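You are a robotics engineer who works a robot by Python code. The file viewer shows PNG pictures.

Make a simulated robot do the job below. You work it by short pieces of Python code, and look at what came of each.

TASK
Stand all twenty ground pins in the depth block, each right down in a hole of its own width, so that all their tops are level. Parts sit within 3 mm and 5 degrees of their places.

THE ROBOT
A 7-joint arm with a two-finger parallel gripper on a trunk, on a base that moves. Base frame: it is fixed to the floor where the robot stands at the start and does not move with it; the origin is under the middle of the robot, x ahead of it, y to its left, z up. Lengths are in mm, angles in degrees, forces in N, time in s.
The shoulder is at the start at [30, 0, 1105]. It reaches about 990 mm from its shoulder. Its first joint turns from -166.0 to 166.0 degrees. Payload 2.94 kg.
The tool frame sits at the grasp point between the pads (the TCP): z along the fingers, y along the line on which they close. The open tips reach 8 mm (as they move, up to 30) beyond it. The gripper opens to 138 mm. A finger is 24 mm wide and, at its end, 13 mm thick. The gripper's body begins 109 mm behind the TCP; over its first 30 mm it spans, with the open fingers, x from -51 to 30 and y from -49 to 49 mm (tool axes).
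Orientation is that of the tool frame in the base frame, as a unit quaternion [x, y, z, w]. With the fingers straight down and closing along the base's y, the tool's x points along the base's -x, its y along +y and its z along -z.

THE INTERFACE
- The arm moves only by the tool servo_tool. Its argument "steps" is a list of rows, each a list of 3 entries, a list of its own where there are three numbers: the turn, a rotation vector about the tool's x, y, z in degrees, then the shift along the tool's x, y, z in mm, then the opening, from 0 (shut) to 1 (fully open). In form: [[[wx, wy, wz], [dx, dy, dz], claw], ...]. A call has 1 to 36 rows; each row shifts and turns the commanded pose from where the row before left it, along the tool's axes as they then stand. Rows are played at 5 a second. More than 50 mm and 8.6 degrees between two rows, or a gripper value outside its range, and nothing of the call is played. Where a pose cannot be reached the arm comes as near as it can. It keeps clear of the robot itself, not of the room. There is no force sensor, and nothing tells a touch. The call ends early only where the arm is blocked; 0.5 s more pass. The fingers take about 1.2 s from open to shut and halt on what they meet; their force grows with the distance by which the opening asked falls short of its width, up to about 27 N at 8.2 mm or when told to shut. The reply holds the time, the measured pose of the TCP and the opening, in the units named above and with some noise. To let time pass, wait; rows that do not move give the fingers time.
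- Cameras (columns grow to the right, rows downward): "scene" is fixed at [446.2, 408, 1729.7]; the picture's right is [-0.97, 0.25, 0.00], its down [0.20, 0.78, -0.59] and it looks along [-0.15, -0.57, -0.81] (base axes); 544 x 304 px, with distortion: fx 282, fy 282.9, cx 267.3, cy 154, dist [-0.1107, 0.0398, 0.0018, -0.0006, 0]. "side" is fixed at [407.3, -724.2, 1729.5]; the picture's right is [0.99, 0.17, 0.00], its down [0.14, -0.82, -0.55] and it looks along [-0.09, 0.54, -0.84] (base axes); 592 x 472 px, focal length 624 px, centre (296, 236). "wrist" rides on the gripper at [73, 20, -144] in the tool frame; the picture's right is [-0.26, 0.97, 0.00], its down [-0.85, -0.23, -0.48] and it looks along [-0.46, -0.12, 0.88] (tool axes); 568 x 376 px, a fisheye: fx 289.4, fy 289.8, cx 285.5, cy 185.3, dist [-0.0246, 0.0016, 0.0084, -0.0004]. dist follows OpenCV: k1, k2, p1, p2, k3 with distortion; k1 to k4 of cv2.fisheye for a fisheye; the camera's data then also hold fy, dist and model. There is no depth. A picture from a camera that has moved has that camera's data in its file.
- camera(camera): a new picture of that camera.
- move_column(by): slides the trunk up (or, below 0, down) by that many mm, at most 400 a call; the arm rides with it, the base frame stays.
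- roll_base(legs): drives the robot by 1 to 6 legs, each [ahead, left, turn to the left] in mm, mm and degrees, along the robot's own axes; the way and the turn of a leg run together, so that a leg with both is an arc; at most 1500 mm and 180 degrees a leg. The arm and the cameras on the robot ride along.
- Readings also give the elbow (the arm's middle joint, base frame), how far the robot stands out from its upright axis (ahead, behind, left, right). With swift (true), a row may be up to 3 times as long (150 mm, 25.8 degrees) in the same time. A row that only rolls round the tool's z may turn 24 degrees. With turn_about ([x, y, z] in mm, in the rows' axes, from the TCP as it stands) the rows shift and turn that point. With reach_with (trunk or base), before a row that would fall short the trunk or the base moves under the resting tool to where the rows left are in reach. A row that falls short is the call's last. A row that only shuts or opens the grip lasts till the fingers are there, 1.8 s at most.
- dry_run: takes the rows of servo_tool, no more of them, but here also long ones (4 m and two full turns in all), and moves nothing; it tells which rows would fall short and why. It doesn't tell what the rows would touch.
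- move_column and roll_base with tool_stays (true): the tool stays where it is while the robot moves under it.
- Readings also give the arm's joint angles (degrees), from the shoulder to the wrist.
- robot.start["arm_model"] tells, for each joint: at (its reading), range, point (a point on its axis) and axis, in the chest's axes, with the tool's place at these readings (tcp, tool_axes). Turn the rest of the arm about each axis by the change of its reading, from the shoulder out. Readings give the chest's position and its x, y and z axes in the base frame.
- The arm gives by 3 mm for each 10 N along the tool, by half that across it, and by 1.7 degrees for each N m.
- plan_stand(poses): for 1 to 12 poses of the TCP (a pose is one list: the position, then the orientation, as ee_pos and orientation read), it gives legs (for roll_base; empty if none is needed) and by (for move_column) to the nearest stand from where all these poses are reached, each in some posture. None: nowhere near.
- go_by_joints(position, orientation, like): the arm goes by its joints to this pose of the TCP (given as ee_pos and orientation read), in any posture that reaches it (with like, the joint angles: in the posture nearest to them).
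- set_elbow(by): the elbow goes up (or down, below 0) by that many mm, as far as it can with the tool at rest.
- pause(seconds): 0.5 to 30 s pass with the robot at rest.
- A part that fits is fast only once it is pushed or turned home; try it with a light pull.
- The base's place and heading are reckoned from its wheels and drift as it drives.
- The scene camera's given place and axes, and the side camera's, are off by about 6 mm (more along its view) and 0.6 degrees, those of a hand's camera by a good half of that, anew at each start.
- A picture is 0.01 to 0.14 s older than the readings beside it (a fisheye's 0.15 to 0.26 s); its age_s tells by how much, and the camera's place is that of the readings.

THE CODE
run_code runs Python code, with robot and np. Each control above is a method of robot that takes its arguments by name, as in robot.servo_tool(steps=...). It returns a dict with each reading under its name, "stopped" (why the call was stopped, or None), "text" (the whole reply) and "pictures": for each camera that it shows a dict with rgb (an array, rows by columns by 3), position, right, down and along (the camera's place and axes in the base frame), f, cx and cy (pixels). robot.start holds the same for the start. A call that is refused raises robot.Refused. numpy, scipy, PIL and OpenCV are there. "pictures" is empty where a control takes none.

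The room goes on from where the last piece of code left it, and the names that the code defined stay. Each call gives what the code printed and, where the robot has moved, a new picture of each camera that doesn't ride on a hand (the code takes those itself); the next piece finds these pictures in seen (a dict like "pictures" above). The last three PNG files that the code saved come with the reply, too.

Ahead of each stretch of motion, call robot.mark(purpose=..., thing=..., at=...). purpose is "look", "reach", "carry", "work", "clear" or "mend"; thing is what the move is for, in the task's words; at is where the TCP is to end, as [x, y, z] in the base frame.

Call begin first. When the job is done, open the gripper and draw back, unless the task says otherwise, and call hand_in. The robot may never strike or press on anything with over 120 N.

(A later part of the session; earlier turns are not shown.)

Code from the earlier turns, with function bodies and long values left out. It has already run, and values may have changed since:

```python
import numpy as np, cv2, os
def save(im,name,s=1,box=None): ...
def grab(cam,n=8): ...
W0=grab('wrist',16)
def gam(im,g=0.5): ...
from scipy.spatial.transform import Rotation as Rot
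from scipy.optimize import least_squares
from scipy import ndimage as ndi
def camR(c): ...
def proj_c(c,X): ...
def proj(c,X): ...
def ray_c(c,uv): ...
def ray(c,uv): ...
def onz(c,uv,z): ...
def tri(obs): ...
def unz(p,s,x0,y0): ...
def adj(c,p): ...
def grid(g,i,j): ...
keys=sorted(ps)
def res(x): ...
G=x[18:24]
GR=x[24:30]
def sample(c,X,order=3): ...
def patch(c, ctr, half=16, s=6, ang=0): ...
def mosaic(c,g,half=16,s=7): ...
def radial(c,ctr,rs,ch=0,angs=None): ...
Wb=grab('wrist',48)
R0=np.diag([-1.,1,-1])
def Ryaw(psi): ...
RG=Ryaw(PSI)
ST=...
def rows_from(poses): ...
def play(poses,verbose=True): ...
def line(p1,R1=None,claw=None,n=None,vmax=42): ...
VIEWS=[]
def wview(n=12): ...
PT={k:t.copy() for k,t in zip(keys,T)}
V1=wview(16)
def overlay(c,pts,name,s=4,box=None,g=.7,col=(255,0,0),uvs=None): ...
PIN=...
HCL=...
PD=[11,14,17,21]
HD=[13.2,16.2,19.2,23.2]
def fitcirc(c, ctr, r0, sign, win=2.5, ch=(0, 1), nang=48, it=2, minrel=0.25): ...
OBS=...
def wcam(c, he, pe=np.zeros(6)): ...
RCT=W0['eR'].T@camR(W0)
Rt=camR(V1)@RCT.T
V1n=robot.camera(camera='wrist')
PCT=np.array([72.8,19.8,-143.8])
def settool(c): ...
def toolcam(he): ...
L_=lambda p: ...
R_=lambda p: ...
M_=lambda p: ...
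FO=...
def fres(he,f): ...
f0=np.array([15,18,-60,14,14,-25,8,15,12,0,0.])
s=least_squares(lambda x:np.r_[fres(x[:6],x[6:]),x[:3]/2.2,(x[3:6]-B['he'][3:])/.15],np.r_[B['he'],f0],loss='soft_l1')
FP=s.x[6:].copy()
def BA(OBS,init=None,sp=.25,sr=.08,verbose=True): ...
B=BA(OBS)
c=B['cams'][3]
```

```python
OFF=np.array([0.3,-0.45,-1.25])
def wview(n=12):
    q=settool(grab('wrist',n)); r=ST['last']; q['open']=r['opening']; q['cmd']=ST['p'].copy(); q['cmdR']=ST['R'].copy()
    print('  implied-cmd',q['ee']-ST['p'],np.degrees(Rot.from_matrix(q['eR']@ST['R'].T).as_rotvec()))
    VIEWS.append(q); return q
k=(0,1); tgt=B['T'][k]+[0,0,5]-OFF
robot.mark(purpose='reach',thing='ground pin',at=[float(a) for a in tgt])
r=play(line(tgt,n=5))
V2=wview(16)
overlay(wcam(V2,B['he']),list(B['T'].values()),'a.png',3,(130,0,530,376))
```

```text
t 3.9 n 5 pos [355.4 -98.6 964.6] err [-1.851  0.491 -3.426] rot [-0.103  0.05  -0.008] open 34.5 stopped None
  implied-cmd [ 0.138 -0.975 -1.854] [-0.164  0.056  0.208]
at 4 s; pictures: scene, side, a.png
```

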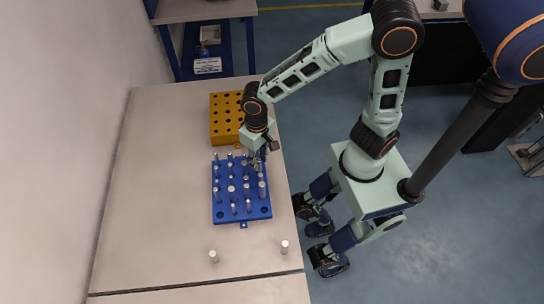

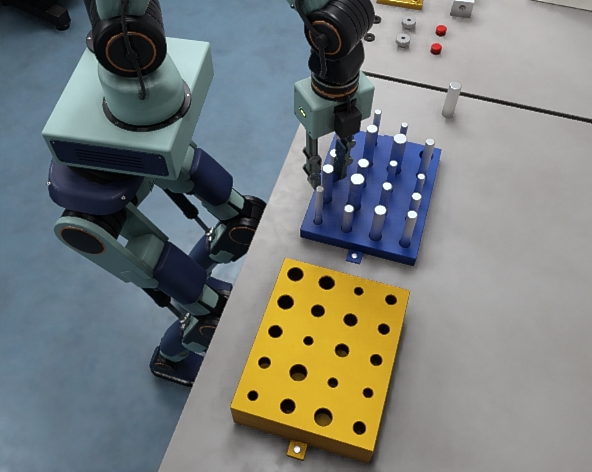

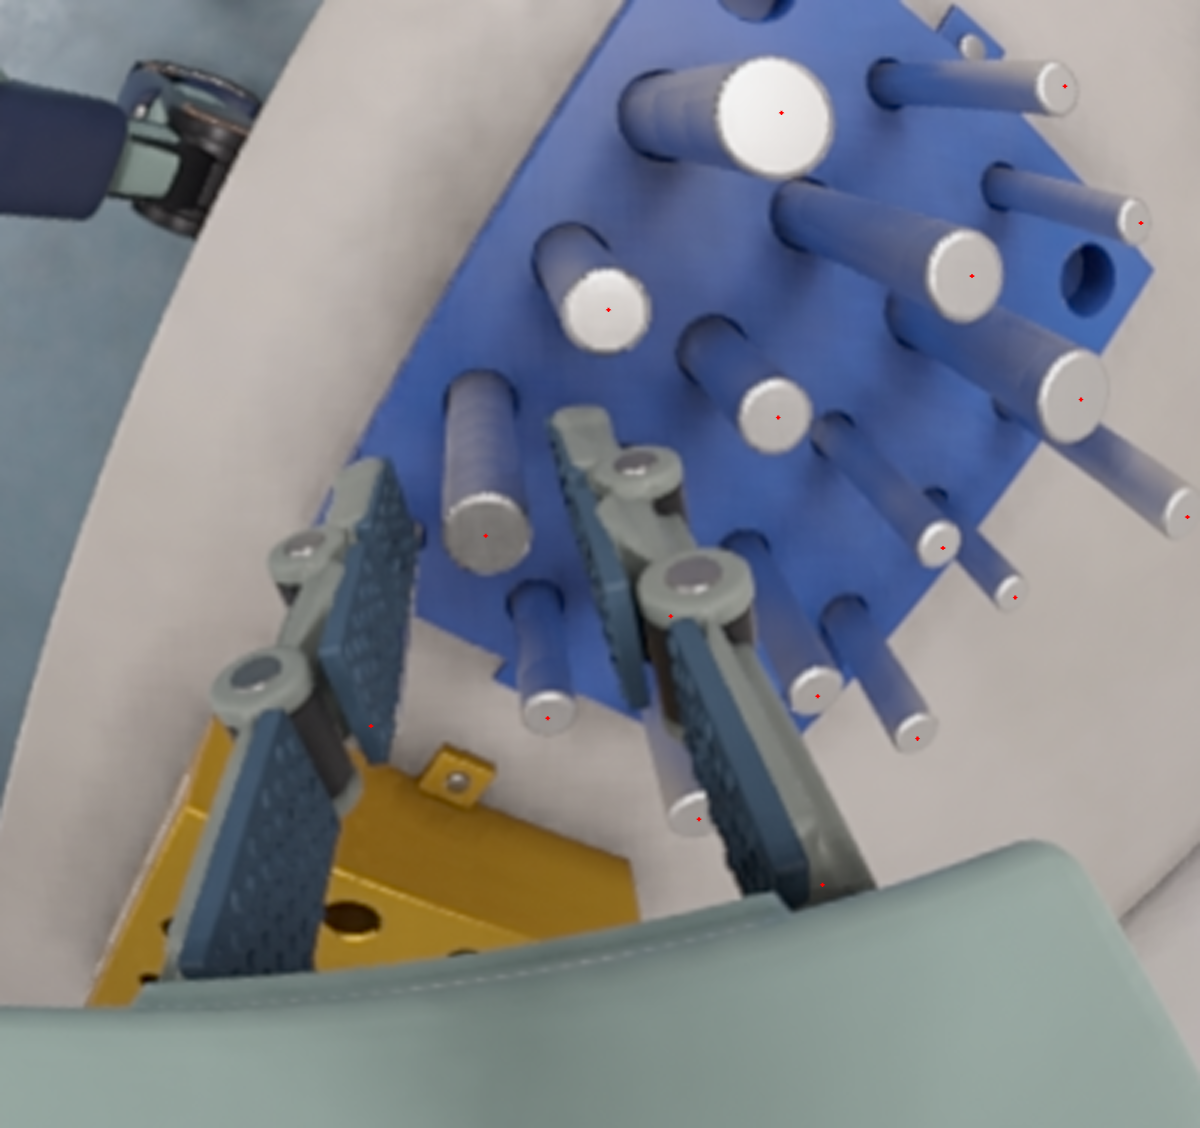

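```python
p2={(0,3):(776,117),(1,4):(1056,88),(2,4):(1134,221),(1,3):(965,275),(2,3):(1073,396),(0,2):(607,310),(1,2):(775,415),(2,2):(939,543),(3,2):(1010,594),(0,1):(488,533),(1,0):(549,713),(2,1):(816,690),(3,1):(916,733)}
p2={k:unz(v,3,130,0) for k,v in p2.items()}
c=wcam(V2,B['he'])
for k,v in list(p2.items()):
    f=fitcirc(c,onz(c,v,B['T'][k][2]-2)[0],PD[PIN[k][0]]/2,-1,win=1.5)
    print(k,PIN[k],None if f is None else (f['uv']-v,round(2*f['r'],2),round(f['rms'],2),round(f['frac'],2)))
    if f and f['frac']>.9 and np.abs(f['uv']-v).max()<.5: p2[k]=(f['uv']+v)/2
OBS.append(dict(c=V2,kind='w',h={(2,4):unz((352,917),3,130,0)},p=p2,rk={(3,4):unz((1088,279),3,130,0)}))
B=BA(OBS,B['x'],sp=.7,sr=.15)
for o,c in zip(OBS[3:],B['cams'][3:]): print(c['tp']-o['c']['cmd'],np.degrees(Rot.from_matrix(c['tR']@RG.T).as_rotvec()),B['T'][(0,1)],c['tR'].T@(B['T'][(0,1)]-c['tp']))
```

```text
(0, 3) (3, 4) (array([-0.635, -0.433]), np.float64(20.01), np.float64(0.04), np.float64(0.98))
(1, 4) (0, 3) (array([ 0.014, -0.149]), np.float64(10.1), np.float64(0.08), np.float64(0.75))
(2, 4) (0, 1) (array([-0.284, -0.212]), np.float64(10.14), np.float64(0.14), np.float64(0.52))
(1, 3) (2, 4) (array([0.43 , 0.092]), np.float64(17.32), np.float64(0.13), np.float64(0.98))
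(2, 3) (3, 3) (array([0.725, 0.173]), np.float64(21.7), np.float64(0.08), np.float64(0.69))
(0, 2) (2, 1) (array([-0.216, -0.077]), np.float64(16.3), np.float64(0.16), np.float64(0.77))
(1, 2) (2, 0) (array([0.182, 0.168]), np.float64(17.1), np.float64(0.11), np.float64(0.98))
(2, 2) (0, 2) (array([0.026, 0.436]), np.float64(11.66), np.float64(0.09), np.float64(1.0))
(3, 2) (0, 0) (array([-0.038, -1.009]), np.float64(9.47), np.float64(0.12), np.float64(0.54))
(0, 1) (2, 3) (array([0.032, 0.33 ]), np.float64(17.42), np.float64(0.22), np.float64(0.81))
(1, 0) (1, 0) (array([-0.059, -0.342]), np.float64(13.18), np.float64(0.09), np.float64(0.48))
(2, 1) (1, 2) (array([0.053, 0.307]), np.float64(14.68), np.float64(0.18), np.float64(0.73))
(3, 1) (1, 1) (array([-0.765, -0.839]), np.float64(11.86), np.float64(0.07), np.float64(0.52))
rms 7.6269122816239125 
side [ 0.982 -0.621 -7.77   0.008  0.415 -0.   ] 
scene [ 7.994  6.141  2.484 -0.717 -0.28   0.216] 
he [ 3.368 -3.076 -1.573 -0.431  0.244  0.001] [0.649 0.313 1.282 0.128 0.106 0.048] 
G [ 394.656 -378.153  922.269   -7.25    47.895   47.893] [0.83  0.957 1.713 0.121 0.162 0.162] 
GR [434.756 -61.464 882.676  -7.188  47.766  47.764] lv [937.45    7.906] 
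f [ 13.154  14.068 -67.567  13.352  12.971 -28.402   8.122  21.092  11.399   0.54   -0.165] 
pe [[-0.205  0.025 -0.37   0.022 -0.022  0.007]
 [ 0.543 -0.447 -0.326 -0.053  0.115  0.34 ]
 [-0.438  0.29   2.19  -0.058 -0.072 -0.074]]
[ 0.851 -0.874 -1.601] [-0.152  0.054  0.312] [357.888 -99.862 961.197] [ 1.119  1.565 91.023]
[-0.3   -0.686  0.336] [-0.222 -0.016  0.134] [357.888 -99.862 961.197] [-0.621  0.702  7.166]
at 4 s; pictures: none, as the robot has not moved
```

```python
OBS[-1]['h']={(1,4):unz((352,917),3,130,0)}
V2n=wview(16)
print(V2['poss'][[0,1,2,-1]],V2n['poss'][[0,-1]])
d=V2n['avg']-V2['avg']; print(np.abs(d).mean(), np.abs(d).max())
save(np.clip(128+d*6,0,255).astype(np.uint8),'a.png',2)
B=BA(OBS,B['x'],sp=.7,sr=.15)
for o,c in zip(OBS[3:],B['cams'][3:]): print(c['tp']-o['c']['cmd'],np.degrees(Rot.from_matrix(c['tR']@RG.T).as_rotvec()),B['T'][(0,1)],c['tR'].T@(B['T'][(0,1)]-c['tp']))
print(ST['last']['text'])
```

```text
implied-cmd [ 0.138 -0.975 -1.854] [-0.164  0.056  0.208]
[[ 328.3  -30.1 1109.8]
 [ 328.3  -30.1 1109.8]
 [ 328.3  -30.1 1109.8]
 [ 328.3  -30.1 1109.8]] [[ 328.3  -30.1 1109.8]
 [ 328.3  -30.1 1109.8]]
1.0150205 3.125
rms 0.5988154910524058 
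side [ 1.797 -0.862 -7.416  0.001  0.372 -0.003] 
scene [ 7.411  5.965  2.66  -0.742 -0.317  0.218] 
he [ 3.248 -2.979 -1.568 -0.404  0.2    0.002] [0.645 0.313 1.287 0.128 0.105 0.049] 
G [ 394.861 -378.316  921.949   -7.255   47.928   47.927] [0.891 0.968 1.734 0.13  0.166 0.166] 
GR [434.814 -61.549 882.37   -7.205  47.788  47.787] lv [937.251   7.926] 
f [ 13.088  14.075 -67.532  13.327  12.961 -28.398   8.131  21.118  11.394   0.555  -0.174] 
pe [[-0.133  0.004 -0.389  0.036 -0.043  0.027]
 [ 0.582 -0.566 -0.324 -0.031  0.081  0.384]
 [-0.646  0.42   2.509 -0.103  0.001 -0.171]]
[ 0.89  -0.993 -1.599] [-0.13   0.02   0.355] [357.846 -99.965 961.05 ] [ 1.188  1.448 91.173]
[-0.508 -0.555  0.655] [-0.267  0.057  0.037] [357.846 -99.965 961.05 ] [-0.906  0.704  7.632]
time: 3.9
ee_pos: [355.4, -98.6, 964.6]
orientation: [0.44, 0.898, -0.001, 0.0]
opening: 34.5
joint angles: [-22.4, 7.2, -41.3, 129.3, 6.5, 45.6, 29.0]
elbow: [103.6, 6.4, 1458.0]
joints allow a turn about the tool's z of: [200.0, -200.0]
trunk travel left (down, up): [-325.0, 129.0]
robot x, y, heading: [0.7, 3.0, -0.0]
stands out: [412.0, 283.0, 283.0, 283.0]
chest position: [0.6, -0.7, 1104.2]
chest axes: [[1.0, 0.0, 0.0], [0.0, 1.0, 0.0], [0.0, 0.0, 1.0]]
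at 4 s; pictures: a.png
```

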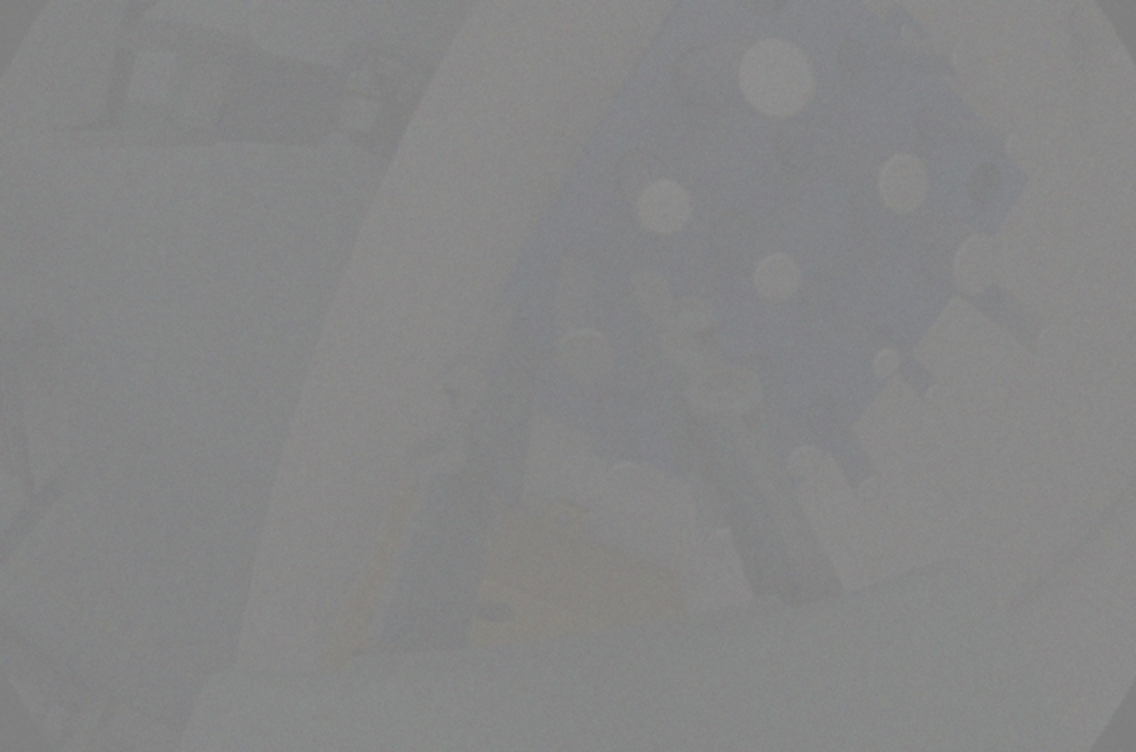

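```python
def grip(mm,verbose=True):
    return play([(ST['p'].copy(),ST['R'],mm/138)],verbose)
r=grip(0)
V3=wview(16)
overlay(wcam(V3,B['he']),list(B['T'].values()),'a.png',3,(130,0,530,376))
```

```text
t 4.7 n 1 pos [355.3 -98.7 964.7] err [-1.951  0.391 -3.326] rot [-0.103  0.05  -0.008] open 18.2 stopped None
  implied-cmd [ 0.104 -1.107 -1.825] [-0.178  0.032  0.215]
at 5 s; pictures: scene, side, a.png
```

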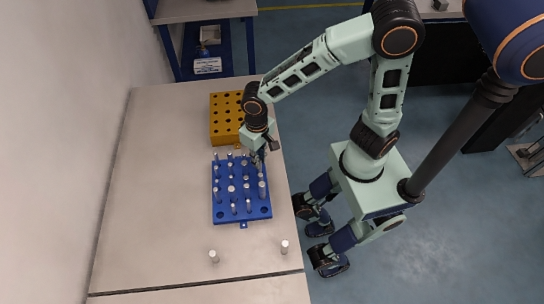

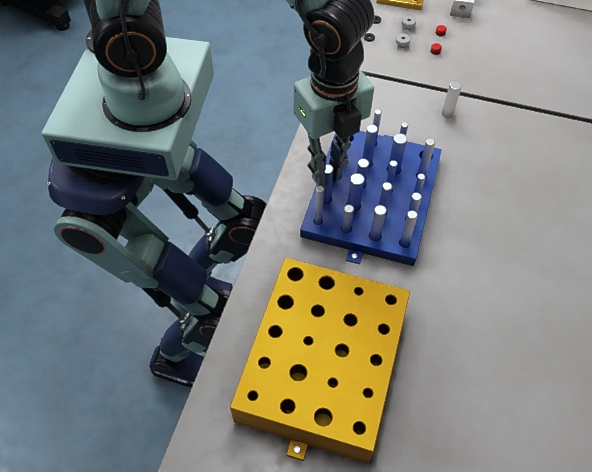

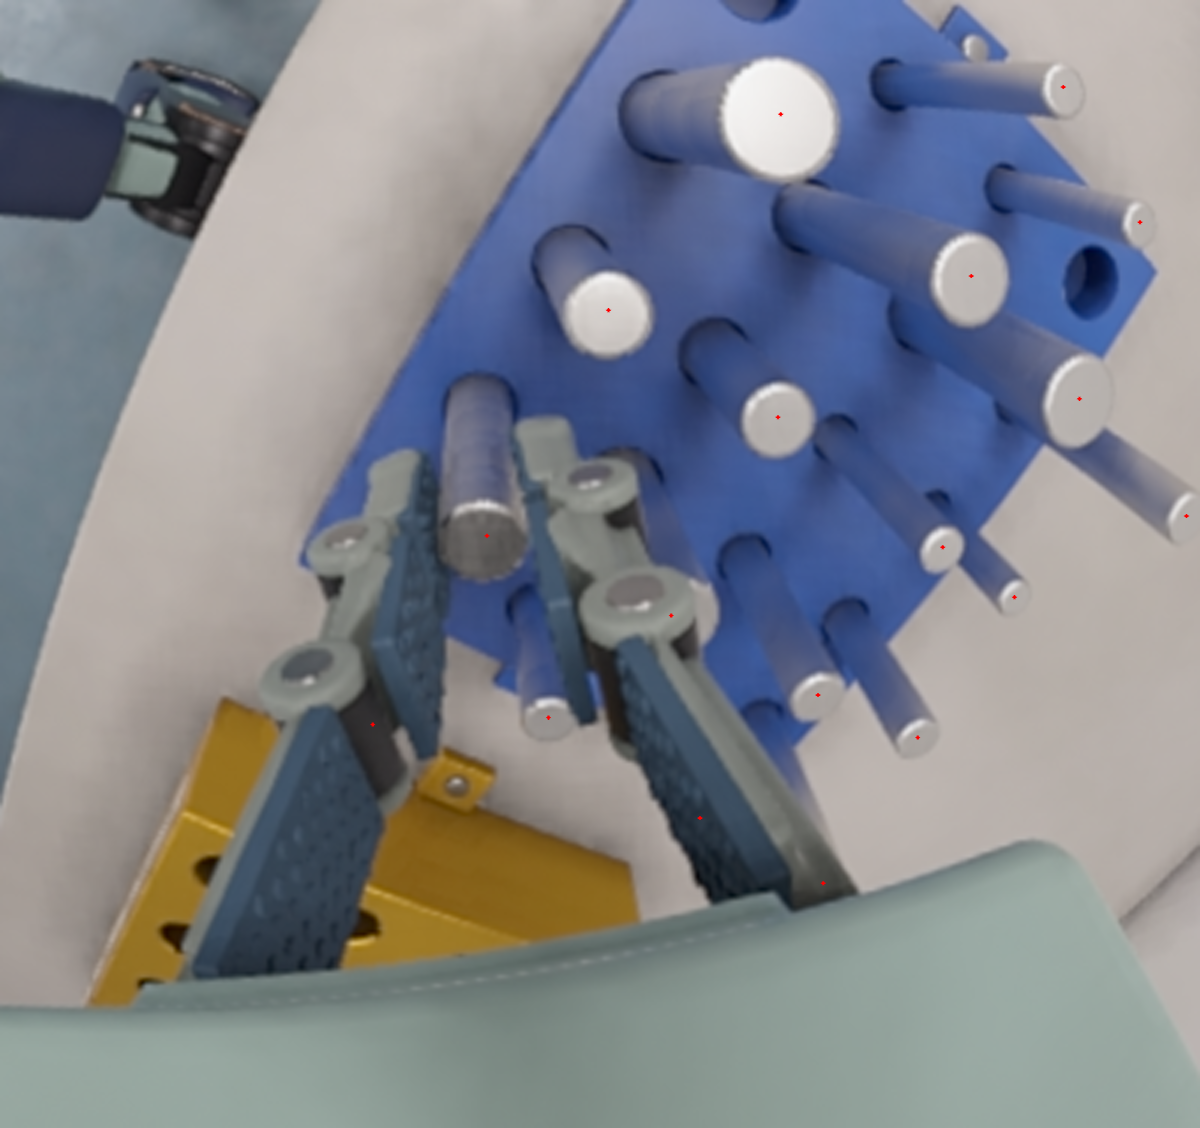

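```python
PD=[12,15,18,22]
p3={(0,3):(780,120),(1,4):(1063,90),(2,4):(1140,225),(1,3):(970,280),(2,3):(1079,401),(0,2):(609,314),(1,2):(779,420),(2,2):(943,549),(3,2):(1014,598),(1,0):(549,718),(2,1):(819,696),(3,1):(918,738)}
p3={k:unz(v,3,130,0) for k,v in p3.items()}
OBS.append(dict(c=V3,kind='w',h={},p=p3,rk={(3,4):unz((1091,283),3,130,0)}))
OBS[3]['lag']=6; OBS[4]['lag']=10
def BA(OBS,init=None,sp=.4,sr=.1,verbose=True):
    nw=sum(o['kind']=='w' for o in OBS); lag=np.array([o.get('lag',1) for o in OBS if o['kind']=='w'])[:,None]
    def unpack(x): return x[0:6],x[6:12],x[12:18],x[18:24],x[24:30],x[30:32],x[32:92].reshape(-1,3),x[92:103],x[103:].reshape(-1,6)
    def cams(x):
        a,b,he,g,gr,lv,T,f,pe=unpack(x); out=[];n=0
        for o in OBS:
            if o['kind']=='side': out.append(adj(o['c'],a))
            elif o['kind']=='scene': out.append(adj(o['c'],b))
            else: out.append(wcam(o['c'],he,pe[n])); n+=1
        return out
    def res(x):
        a,b,he,g,gr,lv,T,f,pe=unpack(x); r=[]
        for o,c in zip(OBS,cams(x)):
            sg=o.get('s',.25)
            if o['h']: r.append(((proj(c,np.array([grid(g,*k) for k in o['h']]))-np.array(list(o['h'].values())))/sg).ravel())
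            if o['p']: r.append(((proj(c,np.array([T[keys.index(k)] for k in o['p']]))-np.array(list(o['p'].values())))/(sg*1.2)).ravel())
            if o.get('rk'): r.append(((proj(c,np.array([grid(gr,*k) for k in o['rk']]))-np.array(list(o['rk'].values())))/o.get('srk',.35)).ravel())
        r+=[a[:3]/4,a[3:]/.4,b[:3]/4,b[3:]/.4,he[:3]/2.5,he[3:]/.3,(pe[:,:3]/sp/lag).ravel(),(pe[:,3:]/sr/np.sqrt(lag)).ravel(),[(g[4]-g[5])/.02,(gr[4]-gr[5])/.02],fres(he,f)]
        for k,t in zip(keys,T):
            if k not in((0,4),(3,4)): r.append((t-grid(gr,*k))[:2]/.4); r.append([(t[2]-lv[0]-lv[1]*PIN[k][1])/.15])
        return np.concatenate(r)
    x0=np.r_[np.zeros(18),G,GR,940,8,np.array([PT[k] for k in keys]).ravel(),FP,np.zeros(6*nw)]
    if init is not None: n=min(len(init),len(x0)); x0[:n]=init[:n]
    sol=least_squares(res,x0,loss='soft_l1',x_scale='jac',max_nfev=15); a,b,he,g,gr,lv,T,f,pe=unpack(sol.x)
    sd=np.sqrt(np.diag(np.linalg.inv(sol.jac.T@sol.jac)))
    if verbose:
        print('rms',np.sqrt(np.mean(sol.fun**2)),'\nside',a,'\nscene',b,'\nhe',he,sd[12:18],'\nG',g,sd[18:24],'\nGR',gr,'lv',lv,'\nf',f,'\npe',pe)
    return dict(x=sol.x,side=a,scene=b,he=he,G=g,GR=gr,lv=lv,T=dict(zip(keys,T)),pe=pe,f=f,cams=cams(sol.x))
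B=BA(OBS,B['x'])
c=B['cams'][-1]; print(c['tp']-V3['cmd'],np.degrees(Rot.from_matrix(c['tR']@RG.T).as_rotvec()),c['tR'].T@(B['T'][(0,1)]-c['tp']))
# ---- path planning
INRACK=set(keys); INBLK={}
LEN=lambda k:72+8*PIN[k][1]
def obstacles(skip=None):
    o=[(B['T'][k],PD[PIN[k][0]]/2) for k in INRACK if k!=skip]
    o+=[(grid(B['G'],*h)+[0,0,51],PD[PIN[k][0]]/2) for h,k in INBLK.items() if k!=skip]
    return o
def clearance(path,held=None,skip=None,op=34,R=None,zt=6):
    R=RG if R is None else R; path=np.array(path); m=1e9; ex,ey=R[:2,0],R[:2,1]
    for t,r in obstacles(skip if held is None else held):
        d=t[:2]-path[:,:2]
        if held is not None:
            h=np.maximum(np.hypot(*d.T)-r-PD[PIN[held][0]]/2,0); v=np.maximum(path[:,2]-zt-LEN(held)-t[2],0); m=min(m,np.hypot(h,v).min())
        a=np.abs(d@ex); b=np.abs(d@ey)
        for hx,y0,y1,zz in((12,op/2,op/2+13,30),(13.5,op/2,op/2+23,17),(13.5,op/2,op/2+26,-35),(13.5,0,50,-80)):
            h=np.maximum(np.hypot(np.maximum(a-hx,0),np.maximum(np.maximum(b-y1,y0-b),0))-r,0); v=np.maximum(path[:,2]-zz-t[2],0); m=min(m,np.hypot(h,v).min())
    if held is not None:
        g=B['G']; a=np.radians(g[3]); d=path[:,:2]-g[:2]; u=np.abs(d@[np.cos(a),np.sin(a)]); w=np.abs(d@[-np.sin(a),np.cos(a)])
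        h=np.maximum(np.hypot(np.maximum(u-95,0),np.maximum(w-118,0))-11,0); v=np.maximum(path[:,2]-zt-LEN(held)-g[2],0)
        far=np.hypot(*(path[:,:2]-path[-1,:2]).T)>6
        if far.any(): m=min(m,np.hypot(h,v)[far].min())
    return m
def arch(p0,p1,up,down,za,zb,k=.45):
    # straight up by 'up', cubic arch, straight down by 'down'
    a=p0+[0,0,up]; d=p1+[0,0,down]; b=np.r_[a[:2],a[2]+za]; c=np.r_[d[:2],d[2]+zb]
    D=np.linalg.norm((d-a)[:2]); e=np.r_[(d-a)[:2]/max(D,1e-6),0]; ra=min(D*k,max(za*1.6,30)); rb=min(D*k,max(zb*1.6,30))
    u=(c-b)/np.linalg.norm(c-b); b2=b+u*ra; c2=c-u*rb; t=np.linspace(0,1,30)[:,None]
    q=lambda A,Bm,C:(1-t)**2*A+2*t*(1-t)*Bm+t**2*C
    l=lambda A,C:(1-t)*A+t*C
    return np.vstack([l(p0,a),q(a,b,b2),l(b2,c2),q(c2,c,d),l(d,p1)])
def plen(P): return np.linalg.norm(np.diff(P,axis=0),axis=1).sum()
def plan(p0,p1,held=None,skip=None,op=34,up0=30,down0=8,need=12):
    best=None
    for up in up0+np.arange(0,100,10.):
      for za in (30,45,60):
        for down in down0+np.arange(0,70,10.):
          for zb in (25,40):
            P=arch(p0,p1,up,down,za,zb); L=plen(P)
            if best is not None and L>=best[0]: continue
            mid=P[30:-30]; cl=clearance(mid,held,skip,op) if held is not None else clearance(mid,None,skip,op)
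            if cl>=need: best=(L,P,cl,(up,za,down,zb))
    return best
def timed(P,vmax=44,acc=14,v0=8,v1=4,slow=None):
    s=np.r_[0,np.cumsum(np.linalg.norm(np.diff(P,axis=0),axis=1))]; keep=np.r_[True,np.diff(s)>1e-9]; P=P[keep]; s=s[keep]
    ss=np.linspace(0,s[-1],400); Q=np.stack([np.interp(ss,s,P[:,i]) for i in range(3)],1); ds=ss[1]
    Tn=np.gradient(ndi.gaussian_filter1d(Q,6,axis=0,mode='nearest'),ds,axis=0); Tn/=np.maximum(np.linalg.norm(Tn,axis=1),1e-9)[:,None]
    kap=np.linalg.norm(np.gradient(Tn,ds,axis=0),axis=1); v=np.minimum(vmax,np.sqrt(22/np.maximum(kap,1e-6)))
    if slow is not None: v=np.minimum(v,slow(ss,s[-1]))
    v[0]=v0; v[-1]=v1
    for i in range(1,400): v[i]=min(v[i],np.sqrt(v[i-1]**2+2*acc*ds))
    for i in range(398,-1,-1): v[i]=min(v[i],np.sqrt(v[i+1]**2+2*acc*.8*ds))
    t=np.r_[0,np.cumsum(ds/((v[1:]+v[:-1])/2))]; n=int(np.ceil(t[-1])); tt=np.arange(1,n+1)/n*t[-1]
    return np.stack([np.interp(tt,t,Q[:,i]) for i in range(3)],1)
OFF=c['tp']-V3['cmd']; k=(0,1); h=(1,0)
tgt=grid(B['G'],*h)+[0,0,12+LEN(k)+5]-OFF
b=plan(ST['p'],tgt,held=k,op=18); print(b[0],b[2],b[3]); Q=timed(b[1]); print(Q)
poses=[(q,RG,0) for q in Q]+[(Q[-1],RG,0)]
print(robot.dry_run(steps=rows_from(poses))['text'])
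```

```text
rms 0.5555080502682431 
side [ 2.056 -1.16  -6.487 -0.047  0.376  0.011] 
scene [ 8.065  5.645  2.66  -0.732 -0.308  0.231] 
he [ 3.316 -2.876 -1.6   -0.424  0.161  0.017] [0.617 0.296 1.268 0.109 0.096 0.047] 
G [ 395.246 -378.979  921.866   -7.271   47.968   47.967] [0.65  0.703 1.451 0.101 0.124 0.123] 
GR [435.298 -62.115 882.085  -7.225  47.779  47.777] lv [937.169   7.922] 
f [ 13.184  14.021 -67.636  13.43   12.895 -28.553   8.142  21.103  11.398   0.634  -0.164] 
pe [[ 0.11  -0.14  -0.213  0.01  -0.029  0.01 ]
 [ 1.199 -1.132 -0.411 -0.014  0.112  0.406]
 [-0.143 -0.128  2.474 -0.108  0.013 -0.158]
 [-0.213  0.15   0.216 -0.026  0.01  -0.066]]
[-0.109 -0.957 -1.609] [-0.205  0.043  0.149] [-1.101  0.651  5.456]
493.898957021254 13.896225024927817 (np.float64(70.0), 60, np.float64(8.0), 25)
[[ 357.251  -99.091  982.191]
 [ 357.251  -99.091 1009.285]
 [ 357.253  -99.58  1046.21 ]
 [ 357.33  -112.59  1073.561]
 [ 357.514 -144.046 1088.614]
 [ 357.76  -186.131 1091.183]
 [ 358.007 -228.313 1088.083]
 [ 358.254 -270.485 1084.838]
 [ 358.5   -312.658 1081.593]
 [ 358.747 -354.83  1078.348]
 [ 358.994 -397.002 1075.103]
 [ 359.22  -435.672 1072.003]
 [ 359.376 -462.214 1062.404]
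 [ 359.422 -470.117 1045.502]
 [ 359.422 -470.149 1036.474]]
every row is in reach
at 5 s; pictures: scene, side
```

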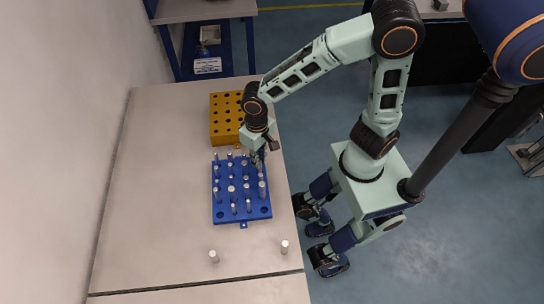

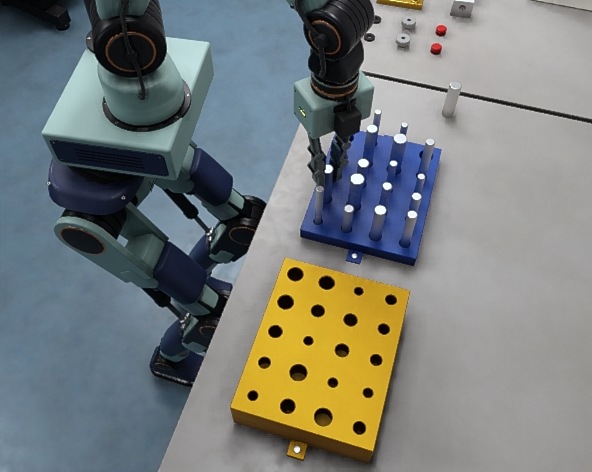

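```python
tgt=grid(B['G'],*h)+[0,0,15+LEN(k)+5]-OFF
b=plan(ST['p'],tgt,held=k,op=18); Q=timed(b[1],v0=5,slow=lambda s,L:np.where(s<20,15,99))
robot.mark(purpose='carry',thing='ground pin',at=[float(a) for a in grid(B['G'],*h)+[0,0,55]])
r=play([(q,RG,0) for q in Q]+[(Q[-1],RG,0)]); INRACK.discard(k)
V4=wview(16)
overlay(wcam(V4,B['he']),[grid(B['G'],i,j) for i in range(4) for j in range(5)],'a.png',4,(160,0,460,280))
save(gam(V4['avg'],.7),'b.png',2)
```

```text
t 8.3 n 17 pos [ 358.3 -471.5 1035.8] err [-1.122 -1.351 -3.674] rot [-0.153 -0.053  0.095] open 18.2 stopped None
  implied-cmd [-0.701 -1.797 -2.717] [-0.168  0.094  0.068]
at 8 s; pictures: scene, side, a.png, b.png
```

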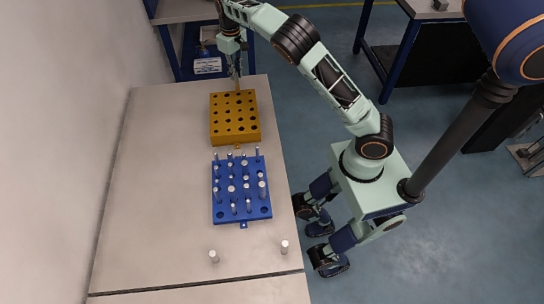

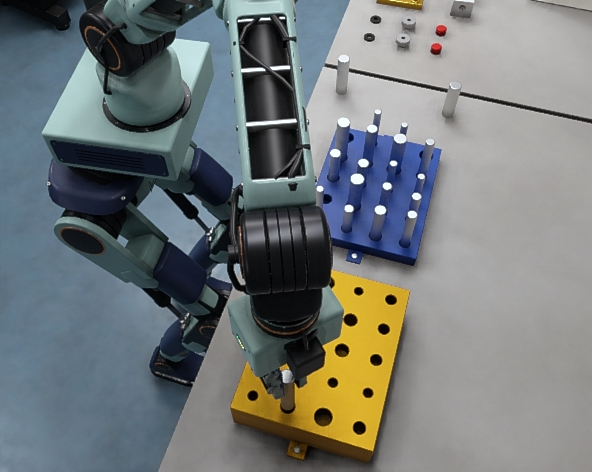

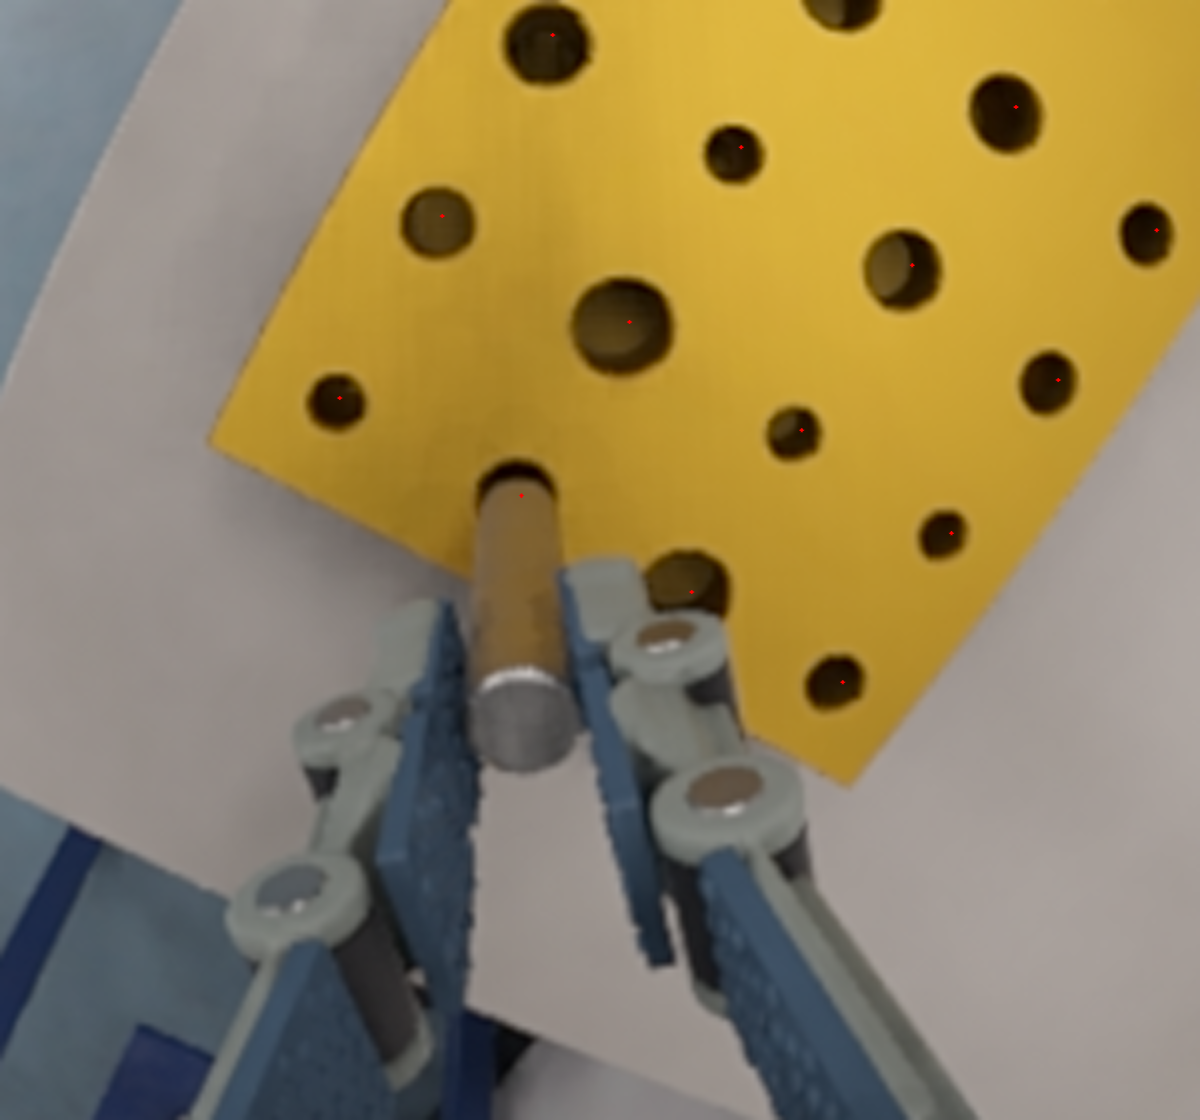

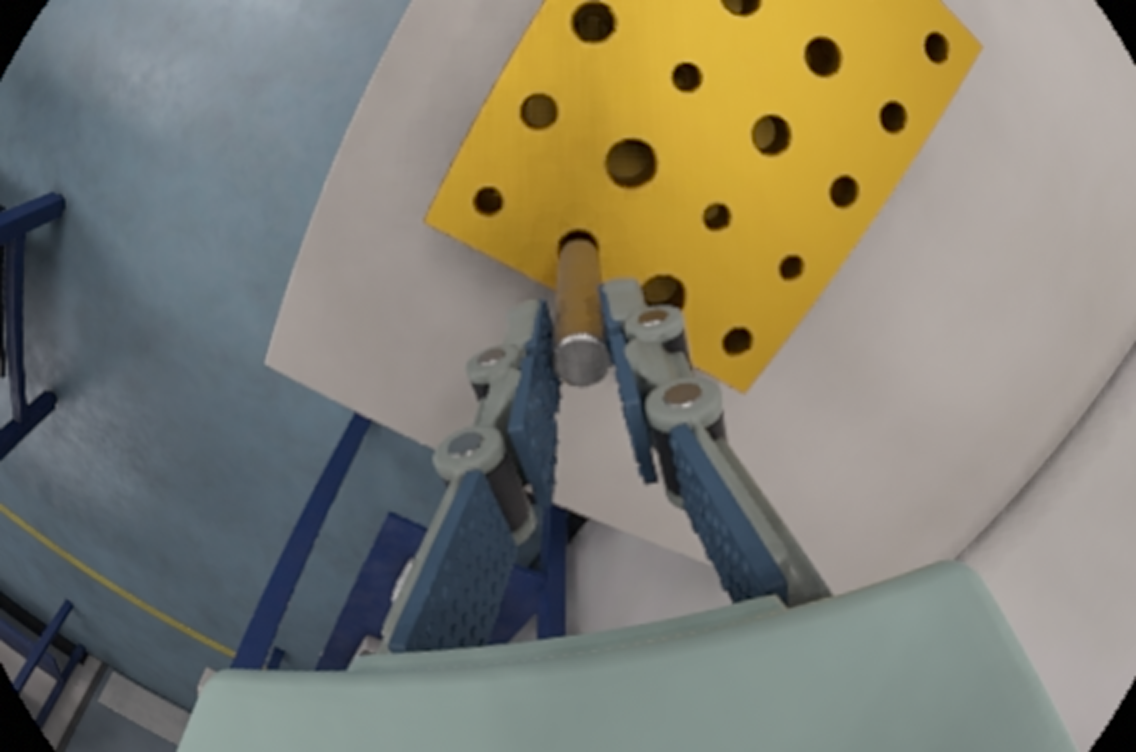

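```python
HOLES=sorted(HCL)
def inimg(uv,m=6): return (uv[0]>m)&(uv[0]<568-m)&(uv[1]>m)&(uv[1]<376-m)
def holes_in(c,skip=(),g=None,win=3.5,verbose=False):
    g=B['G'] if g is None else g; out={}
    for h in HOLES:
        if h in skip or h in INBLK: continue
        X=grid(g,*h); uv=proj(c,X)[0]
        if not inimg(uv,12): continue
        f=fitcirc(c,X,HD[HCL[h]]/2,1,win=win,it=3,ch=(0,))
        if f is None: continue
        if verbose: print(h,f['X']-X,round(2*f['r'],2),round(f['rms'],2),round(f['frac'],2))
        if f['frac']>.85 and abs(2*f['r']-HD[HCL[h]])<1.2: out[h]=f['uv']
    return out
c=wcam(V4,B['he']); h4=holes_in(c,skip=[(1,0),(2,0)],verbose=True,win=4.5)
OBS.append(dict(c=V4,kind='w',h=h4,p={},s=.15))
B=BA(OBS,B['x'])
c=B['cams'][-1]; holes_in(c,verbose=True)
print(c['tp']-V4['cmd'],np.degrees(Rot.from_matrix(c['tR']@RG.T).as_rotvec()))
S4=grab('side',12)
save(gam(S4['avg'],.7),'a.png',14,(250,350,330,430))
save(gam(V4['avg'],.7),'b.png',12,(250,105,330,200))
save(gam(mosaic(c,B['G'])*2.5,.6),'c.png')
```

```text
(0, 0) [-0.398 -1.362  0.   ] 13.79 0.14 0.96
(0, 1) [-0.252 -1.894  0.   ] 16.66 0.07 1.0
(1, 1) [-0.874 -1.692  0.   ] 23.37 0.14 1.0
(1, 2) [-0.687 -2.323  0.   ] 13.77 0.11 1.0
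(2, 1) [-1.21  -1.751  0.   ] 13.57 0.13 1.0
(2, 2) [-1.353 -2.216  0.   ] 19.75 0.05 0.98
(2, 3) [-1.385 -2.757  0.   ] 19.58 0.11 0.94
(3, 0) [-1.748 -1.114  0.   ] 16.23 0.17 0.83
(3, 1) [-1.906 -1.397  0.   ] 13.09 0.18 0.98
(3, 2) [-1.991 -2.037  0.   ] 16.23 0.17 0.94
(3, 3) [-2.007 -2.53   0.   ] 16.35 0.1 0.98
(3, 4) [-2.061 -3.156  0.   ] 16.38 0.12 0.88
rms 0.6051919090033577 
side [ 1.851 -3.39  -5.025 -0.019  0.395  0.033] 
scene [ 8.56   6.826  4.37  -0.745 -0.288  0.252] 
he [ 3.572 -2.854 -2.35  -0.361  0.158  0.023] [0.604 0.28  1.307 0.101 0.09  0.046] 
G [ 395.162 -379.789  921.111   -7.302   48.095   48.097] [0.505 0.648 1.468 0.078 0.101 0.1  ] 
GR [435.488 -61.999 881.411  -7.246  47.941  47.94 ] lv [936.668   7.953] 
f [ 13.348  14.065 -68.108  13.632  12.939 -28.903   8.174  21.225  11.453   0.752   0.199] 
pe [[-0.011 -0.506 -0.225 -0.003 -0.019 -0.026]
 [ 1.25  -1.367 -0.655 -0.012  0.117  0.393]
 [-0.148 -0.258  1.954 -0.128  0.012 -0.173]
 [-0.264  0.031 -0.164 -0.05   0.039 -0.08 ]
 [ 0.147  0.519  1.672  0.062 -0.104 -0.013]]
(0, 0) [-0.111  0.021  0.   ] 13.95 0.16 0.96
(0, 1) [ 0.091 -0.1    0.   ] 16.86 0.08 1.0
(1, 0) [ 0.239 -0.229  0.   ] 20.07 0.2 0.62
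(1, 1) [-0.101  0.058  0.   ] 23.65 0.13 1.0
(1, 2) [ 0.176 -0.129  0.   ] 13.95 0.1 1.0
(2, 0) [ 0.073 -0.324  0.   ] 24.17 0.18 0.54
(2, 1) [ 0.055 -0.069  0.   ] 13.74 0.13 1.0
(2, 2) [ 0.001 -0.068  0.   ] 20.01 0.08 1.0
(2, 3) [ 0.053 -0.082  0.   ] 19.85 0.09 0.96
(3, 0) [-0.089  0.072  0.   ] 16.44 0.17 0.83
(3, 1) [-0.155  0.221  0.   ] 13.26 0.18 0.98
(3, 2) [-0.144  0.069  0.   ] 16.43 0.2 0.92
(3, 3) [-0.038  0.111  0.   ] 16.58 0.11 0.96
(3, 4) [0.007 0.015 0.   ] 16.61 0.12 0.88
[-0.554 -1.279 -1.045] [-0.106 -0.011  0.054]
at 8 s; pictures: a.png, b.png, c.png
```

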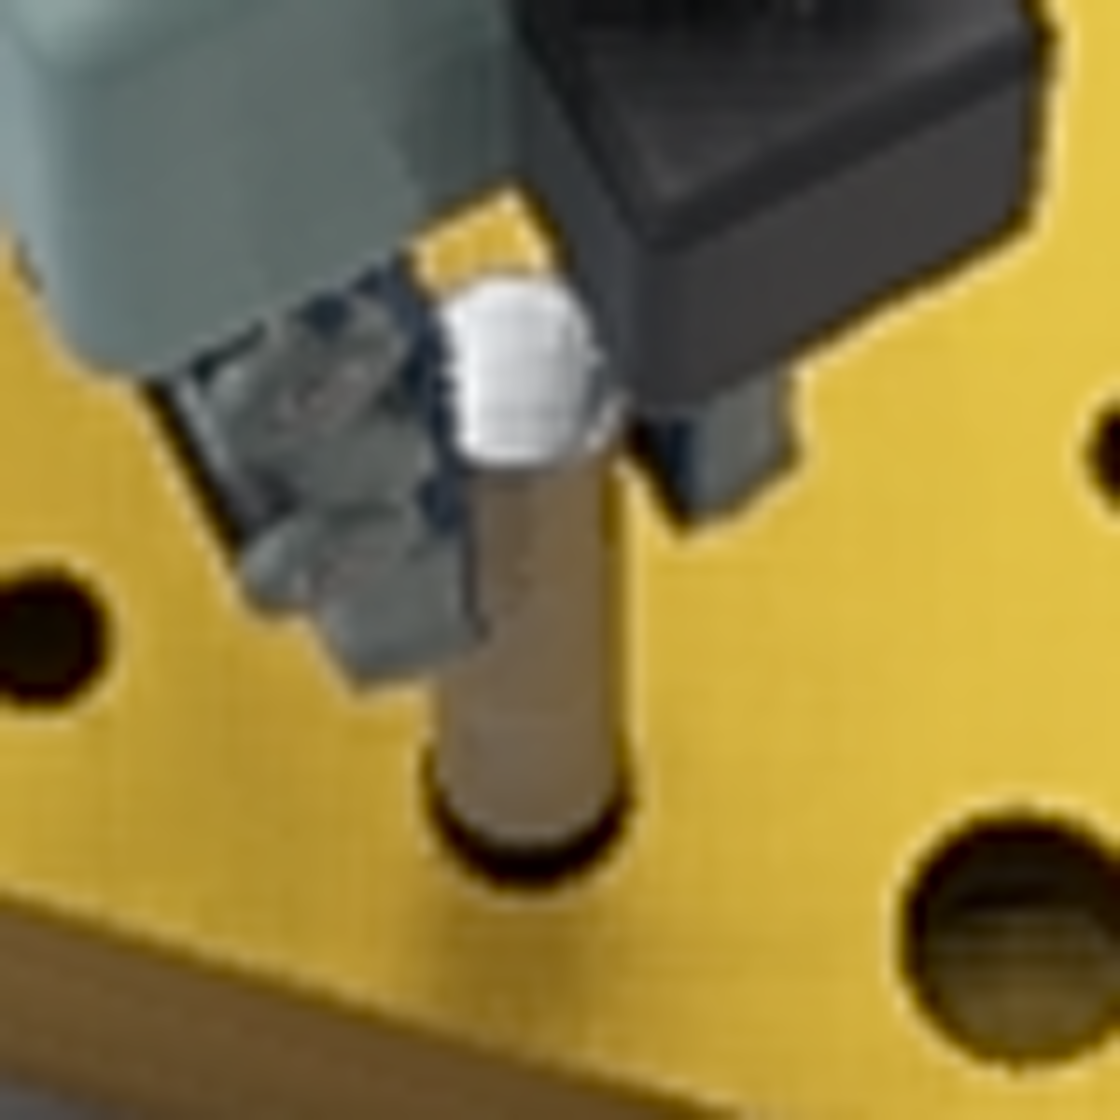

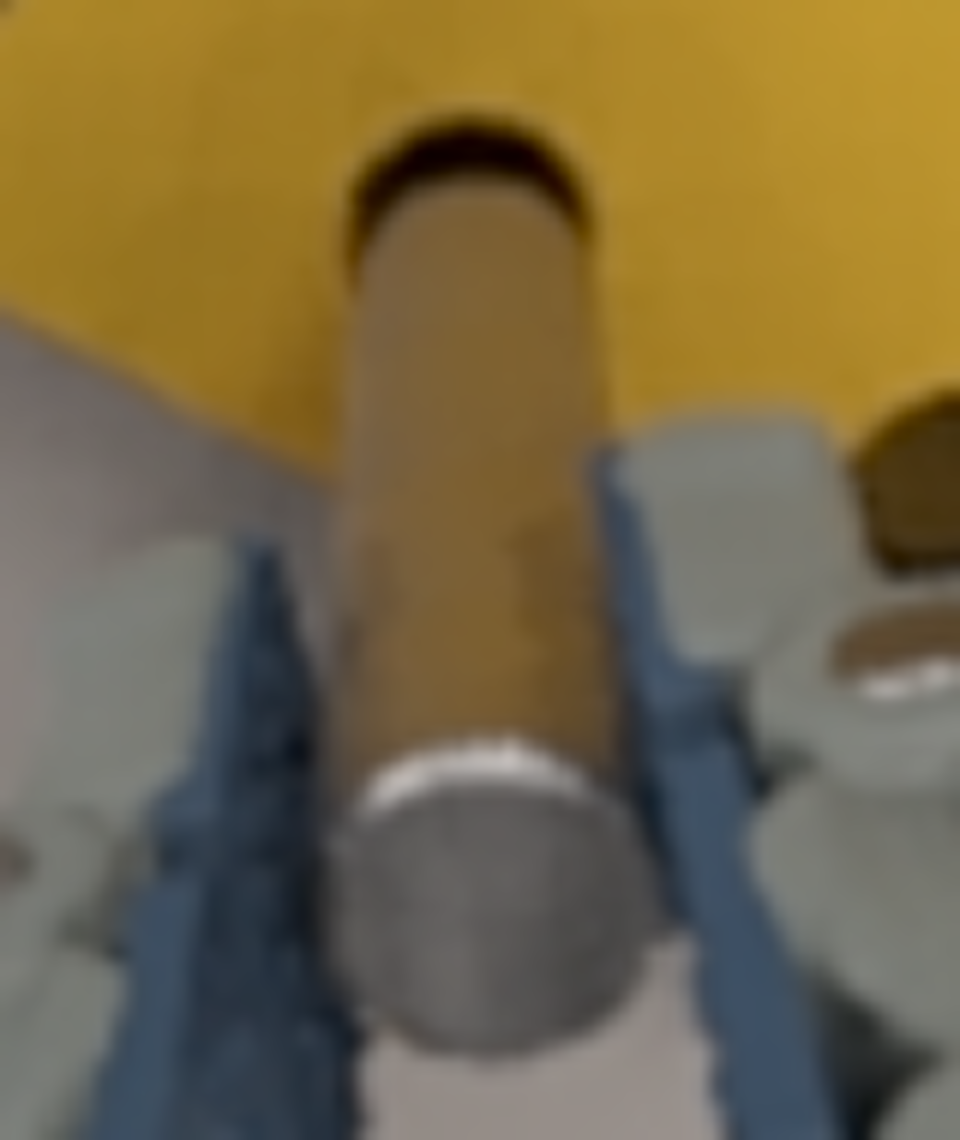

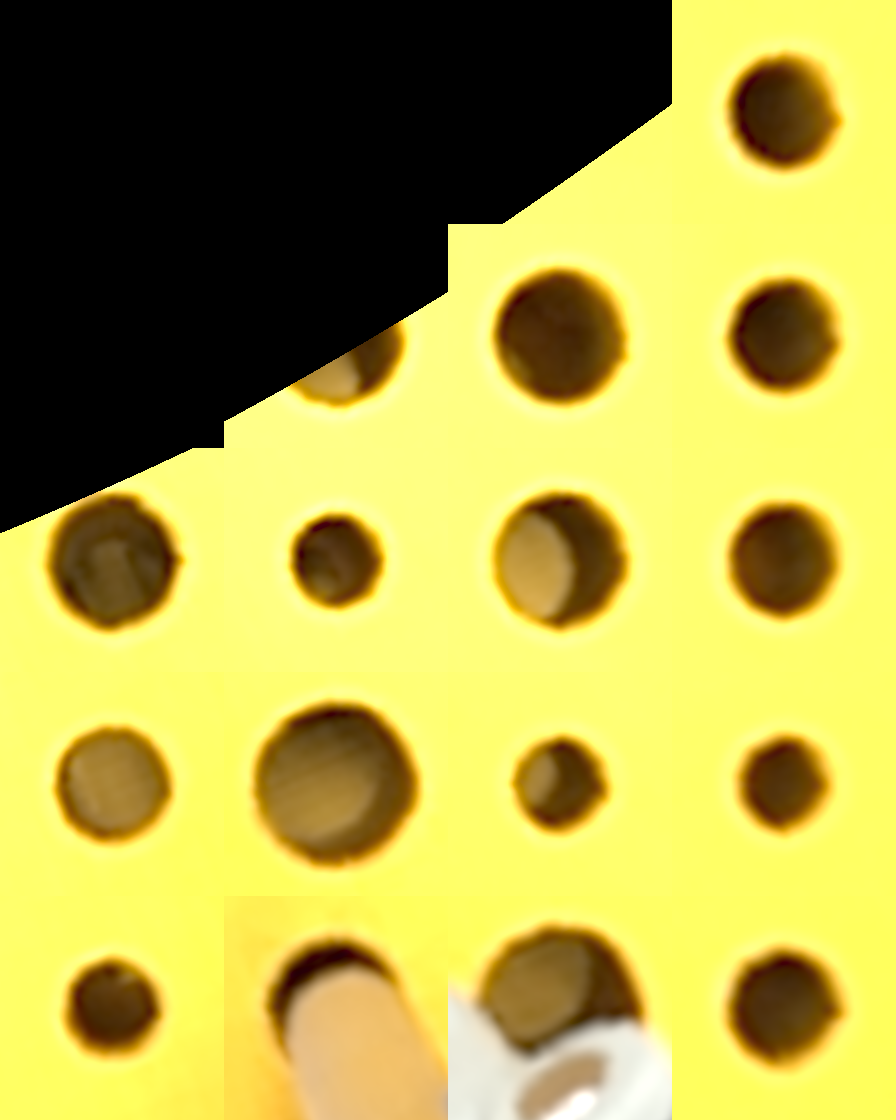

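```python
HD=[13.8,16.8,19.9,23.8]
def arcpts(c,ctr,r0,win=2.5,span=55,n=23,ch=(0,1,2)):
    # edge of the pin's lower rim on the side that faces the camera (bright inside, dark hole outside)
    d=c['position'][:2]-ctr[:2]; a0=np.arctan2(d[1],d[0]); angs=a0+np.radians(np.linspace(-span,span,n)); rs=np.arange(r0-win,r0+win,.05)
    X=np.stack([ctr[0]+np.outer(np.cos(angs),rs),ctr[1]+np.outer(np.sin(angs),rs),np.full((n,len(rs)),ctr[2])],-1)
    p=sample(c,X)[...,list(ch)].mean(-1); g=-ndi.gaussian_filter1d(p,3,axis=1,order=1,mode='nearest'); k=g.argmax(1); ok=(k>1)&(k<len(rs)-2)
    return proj(c,X[np.arange(n),k][ok])
def arcres(c,uv,X,r): return np.hypot(*(onz(c,uv,X[2])[:,:2]-X[:2]).T)-r
cs=adj(S4,B['side']); c=B['cams'][-1]
holes_in(dict(cs),skip=HOLES)
for hh in[(0,0),(2,0),(3,0),(2,1),(3,1)]:
    f=fitcirc(cs,grid(B['G'],*hh),HD[HCL[hh]]/2,1,ch=(0,)); print('side',hh,f['X']-grid(B['G'],*hh),2*f['r'],f['frac'])
H=grid(B['G'],*h); X=H+[0,0,12]
for it in range(3):
    u1=arcpts(c,X,9); u2=arcpts(cs,X,9)
    s=least_squares(lambda q:np.r_[arcres(c,u1,q,9),arcres(cs,u2,q,9)],X,loss='soft_l1',f_scale=.2); X=s.x
    print(X-H,np.std(s.fun),len(u1),len(u2))
print('tool',c['tR'].T@(X-c['tp']))
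cc=B['cams'][5]; print('top at grasp',cc['tR'].T@(B['T'][(0,1)]-cc['tp']))
tc=toolcam(B['he'])
for V in (V3,V4):
    tc['avg']=V['avg']
    t=onz(tc,unz((490,905),12,250,105),5.5)[0]; print(t)
def circ(ctr,r,n=24,R=np.eye(3)):
    a=np.linspace(0,2*np.pi,n,endpoint=False); return ctr+np.c_[r*np.cos(a),r*np.sin(a),0*a]@R.T
overlay(tc,np.vstack([circ(t+[0,0,.5],9),circ(c['tR'].T@(X-c['tp']),9)]),'a.png',12,(250,105,330,200))
overlay(cs,np.vstack([circ(c['tp']+c['tR']@t,9),circ(X,9)]),'b.png',14,(250,350,330,430))
```

```text
side (0, 0) [-0.223  0.097  0.   ] 13.988231462717557 1.0
side (2, 0) [-0.105 -0.044  0.   ] 24.08618819987664 1.0
side (3, 0) [-0.044 -0.023  0.   ] 16.992176649323426 1.0
side (2, 1) [-0.051 -0.006  0.   ] 13.885606303854725 0.9791666666666666
side (3, 1) [-0.075  0.016  0.   ] 13.766494483350536 1.0
[ 0.228 -0.402 13.377] 0.16734204842481776 23 23
[ 0.239 -0.4   13.406] 0.17675084515127695 23 23
[ 0.244 -0.398 13.386] 0.18070671601773422 23 23
tool [ -0.999  -0.219 103.934]
top at grasp [-0.998  0.691  5.487]
[-1.148 -0.659  5.5  ]
[-1.148 -0.659  5.5  ]
at 8 s; pictures: a.png, b.png
```

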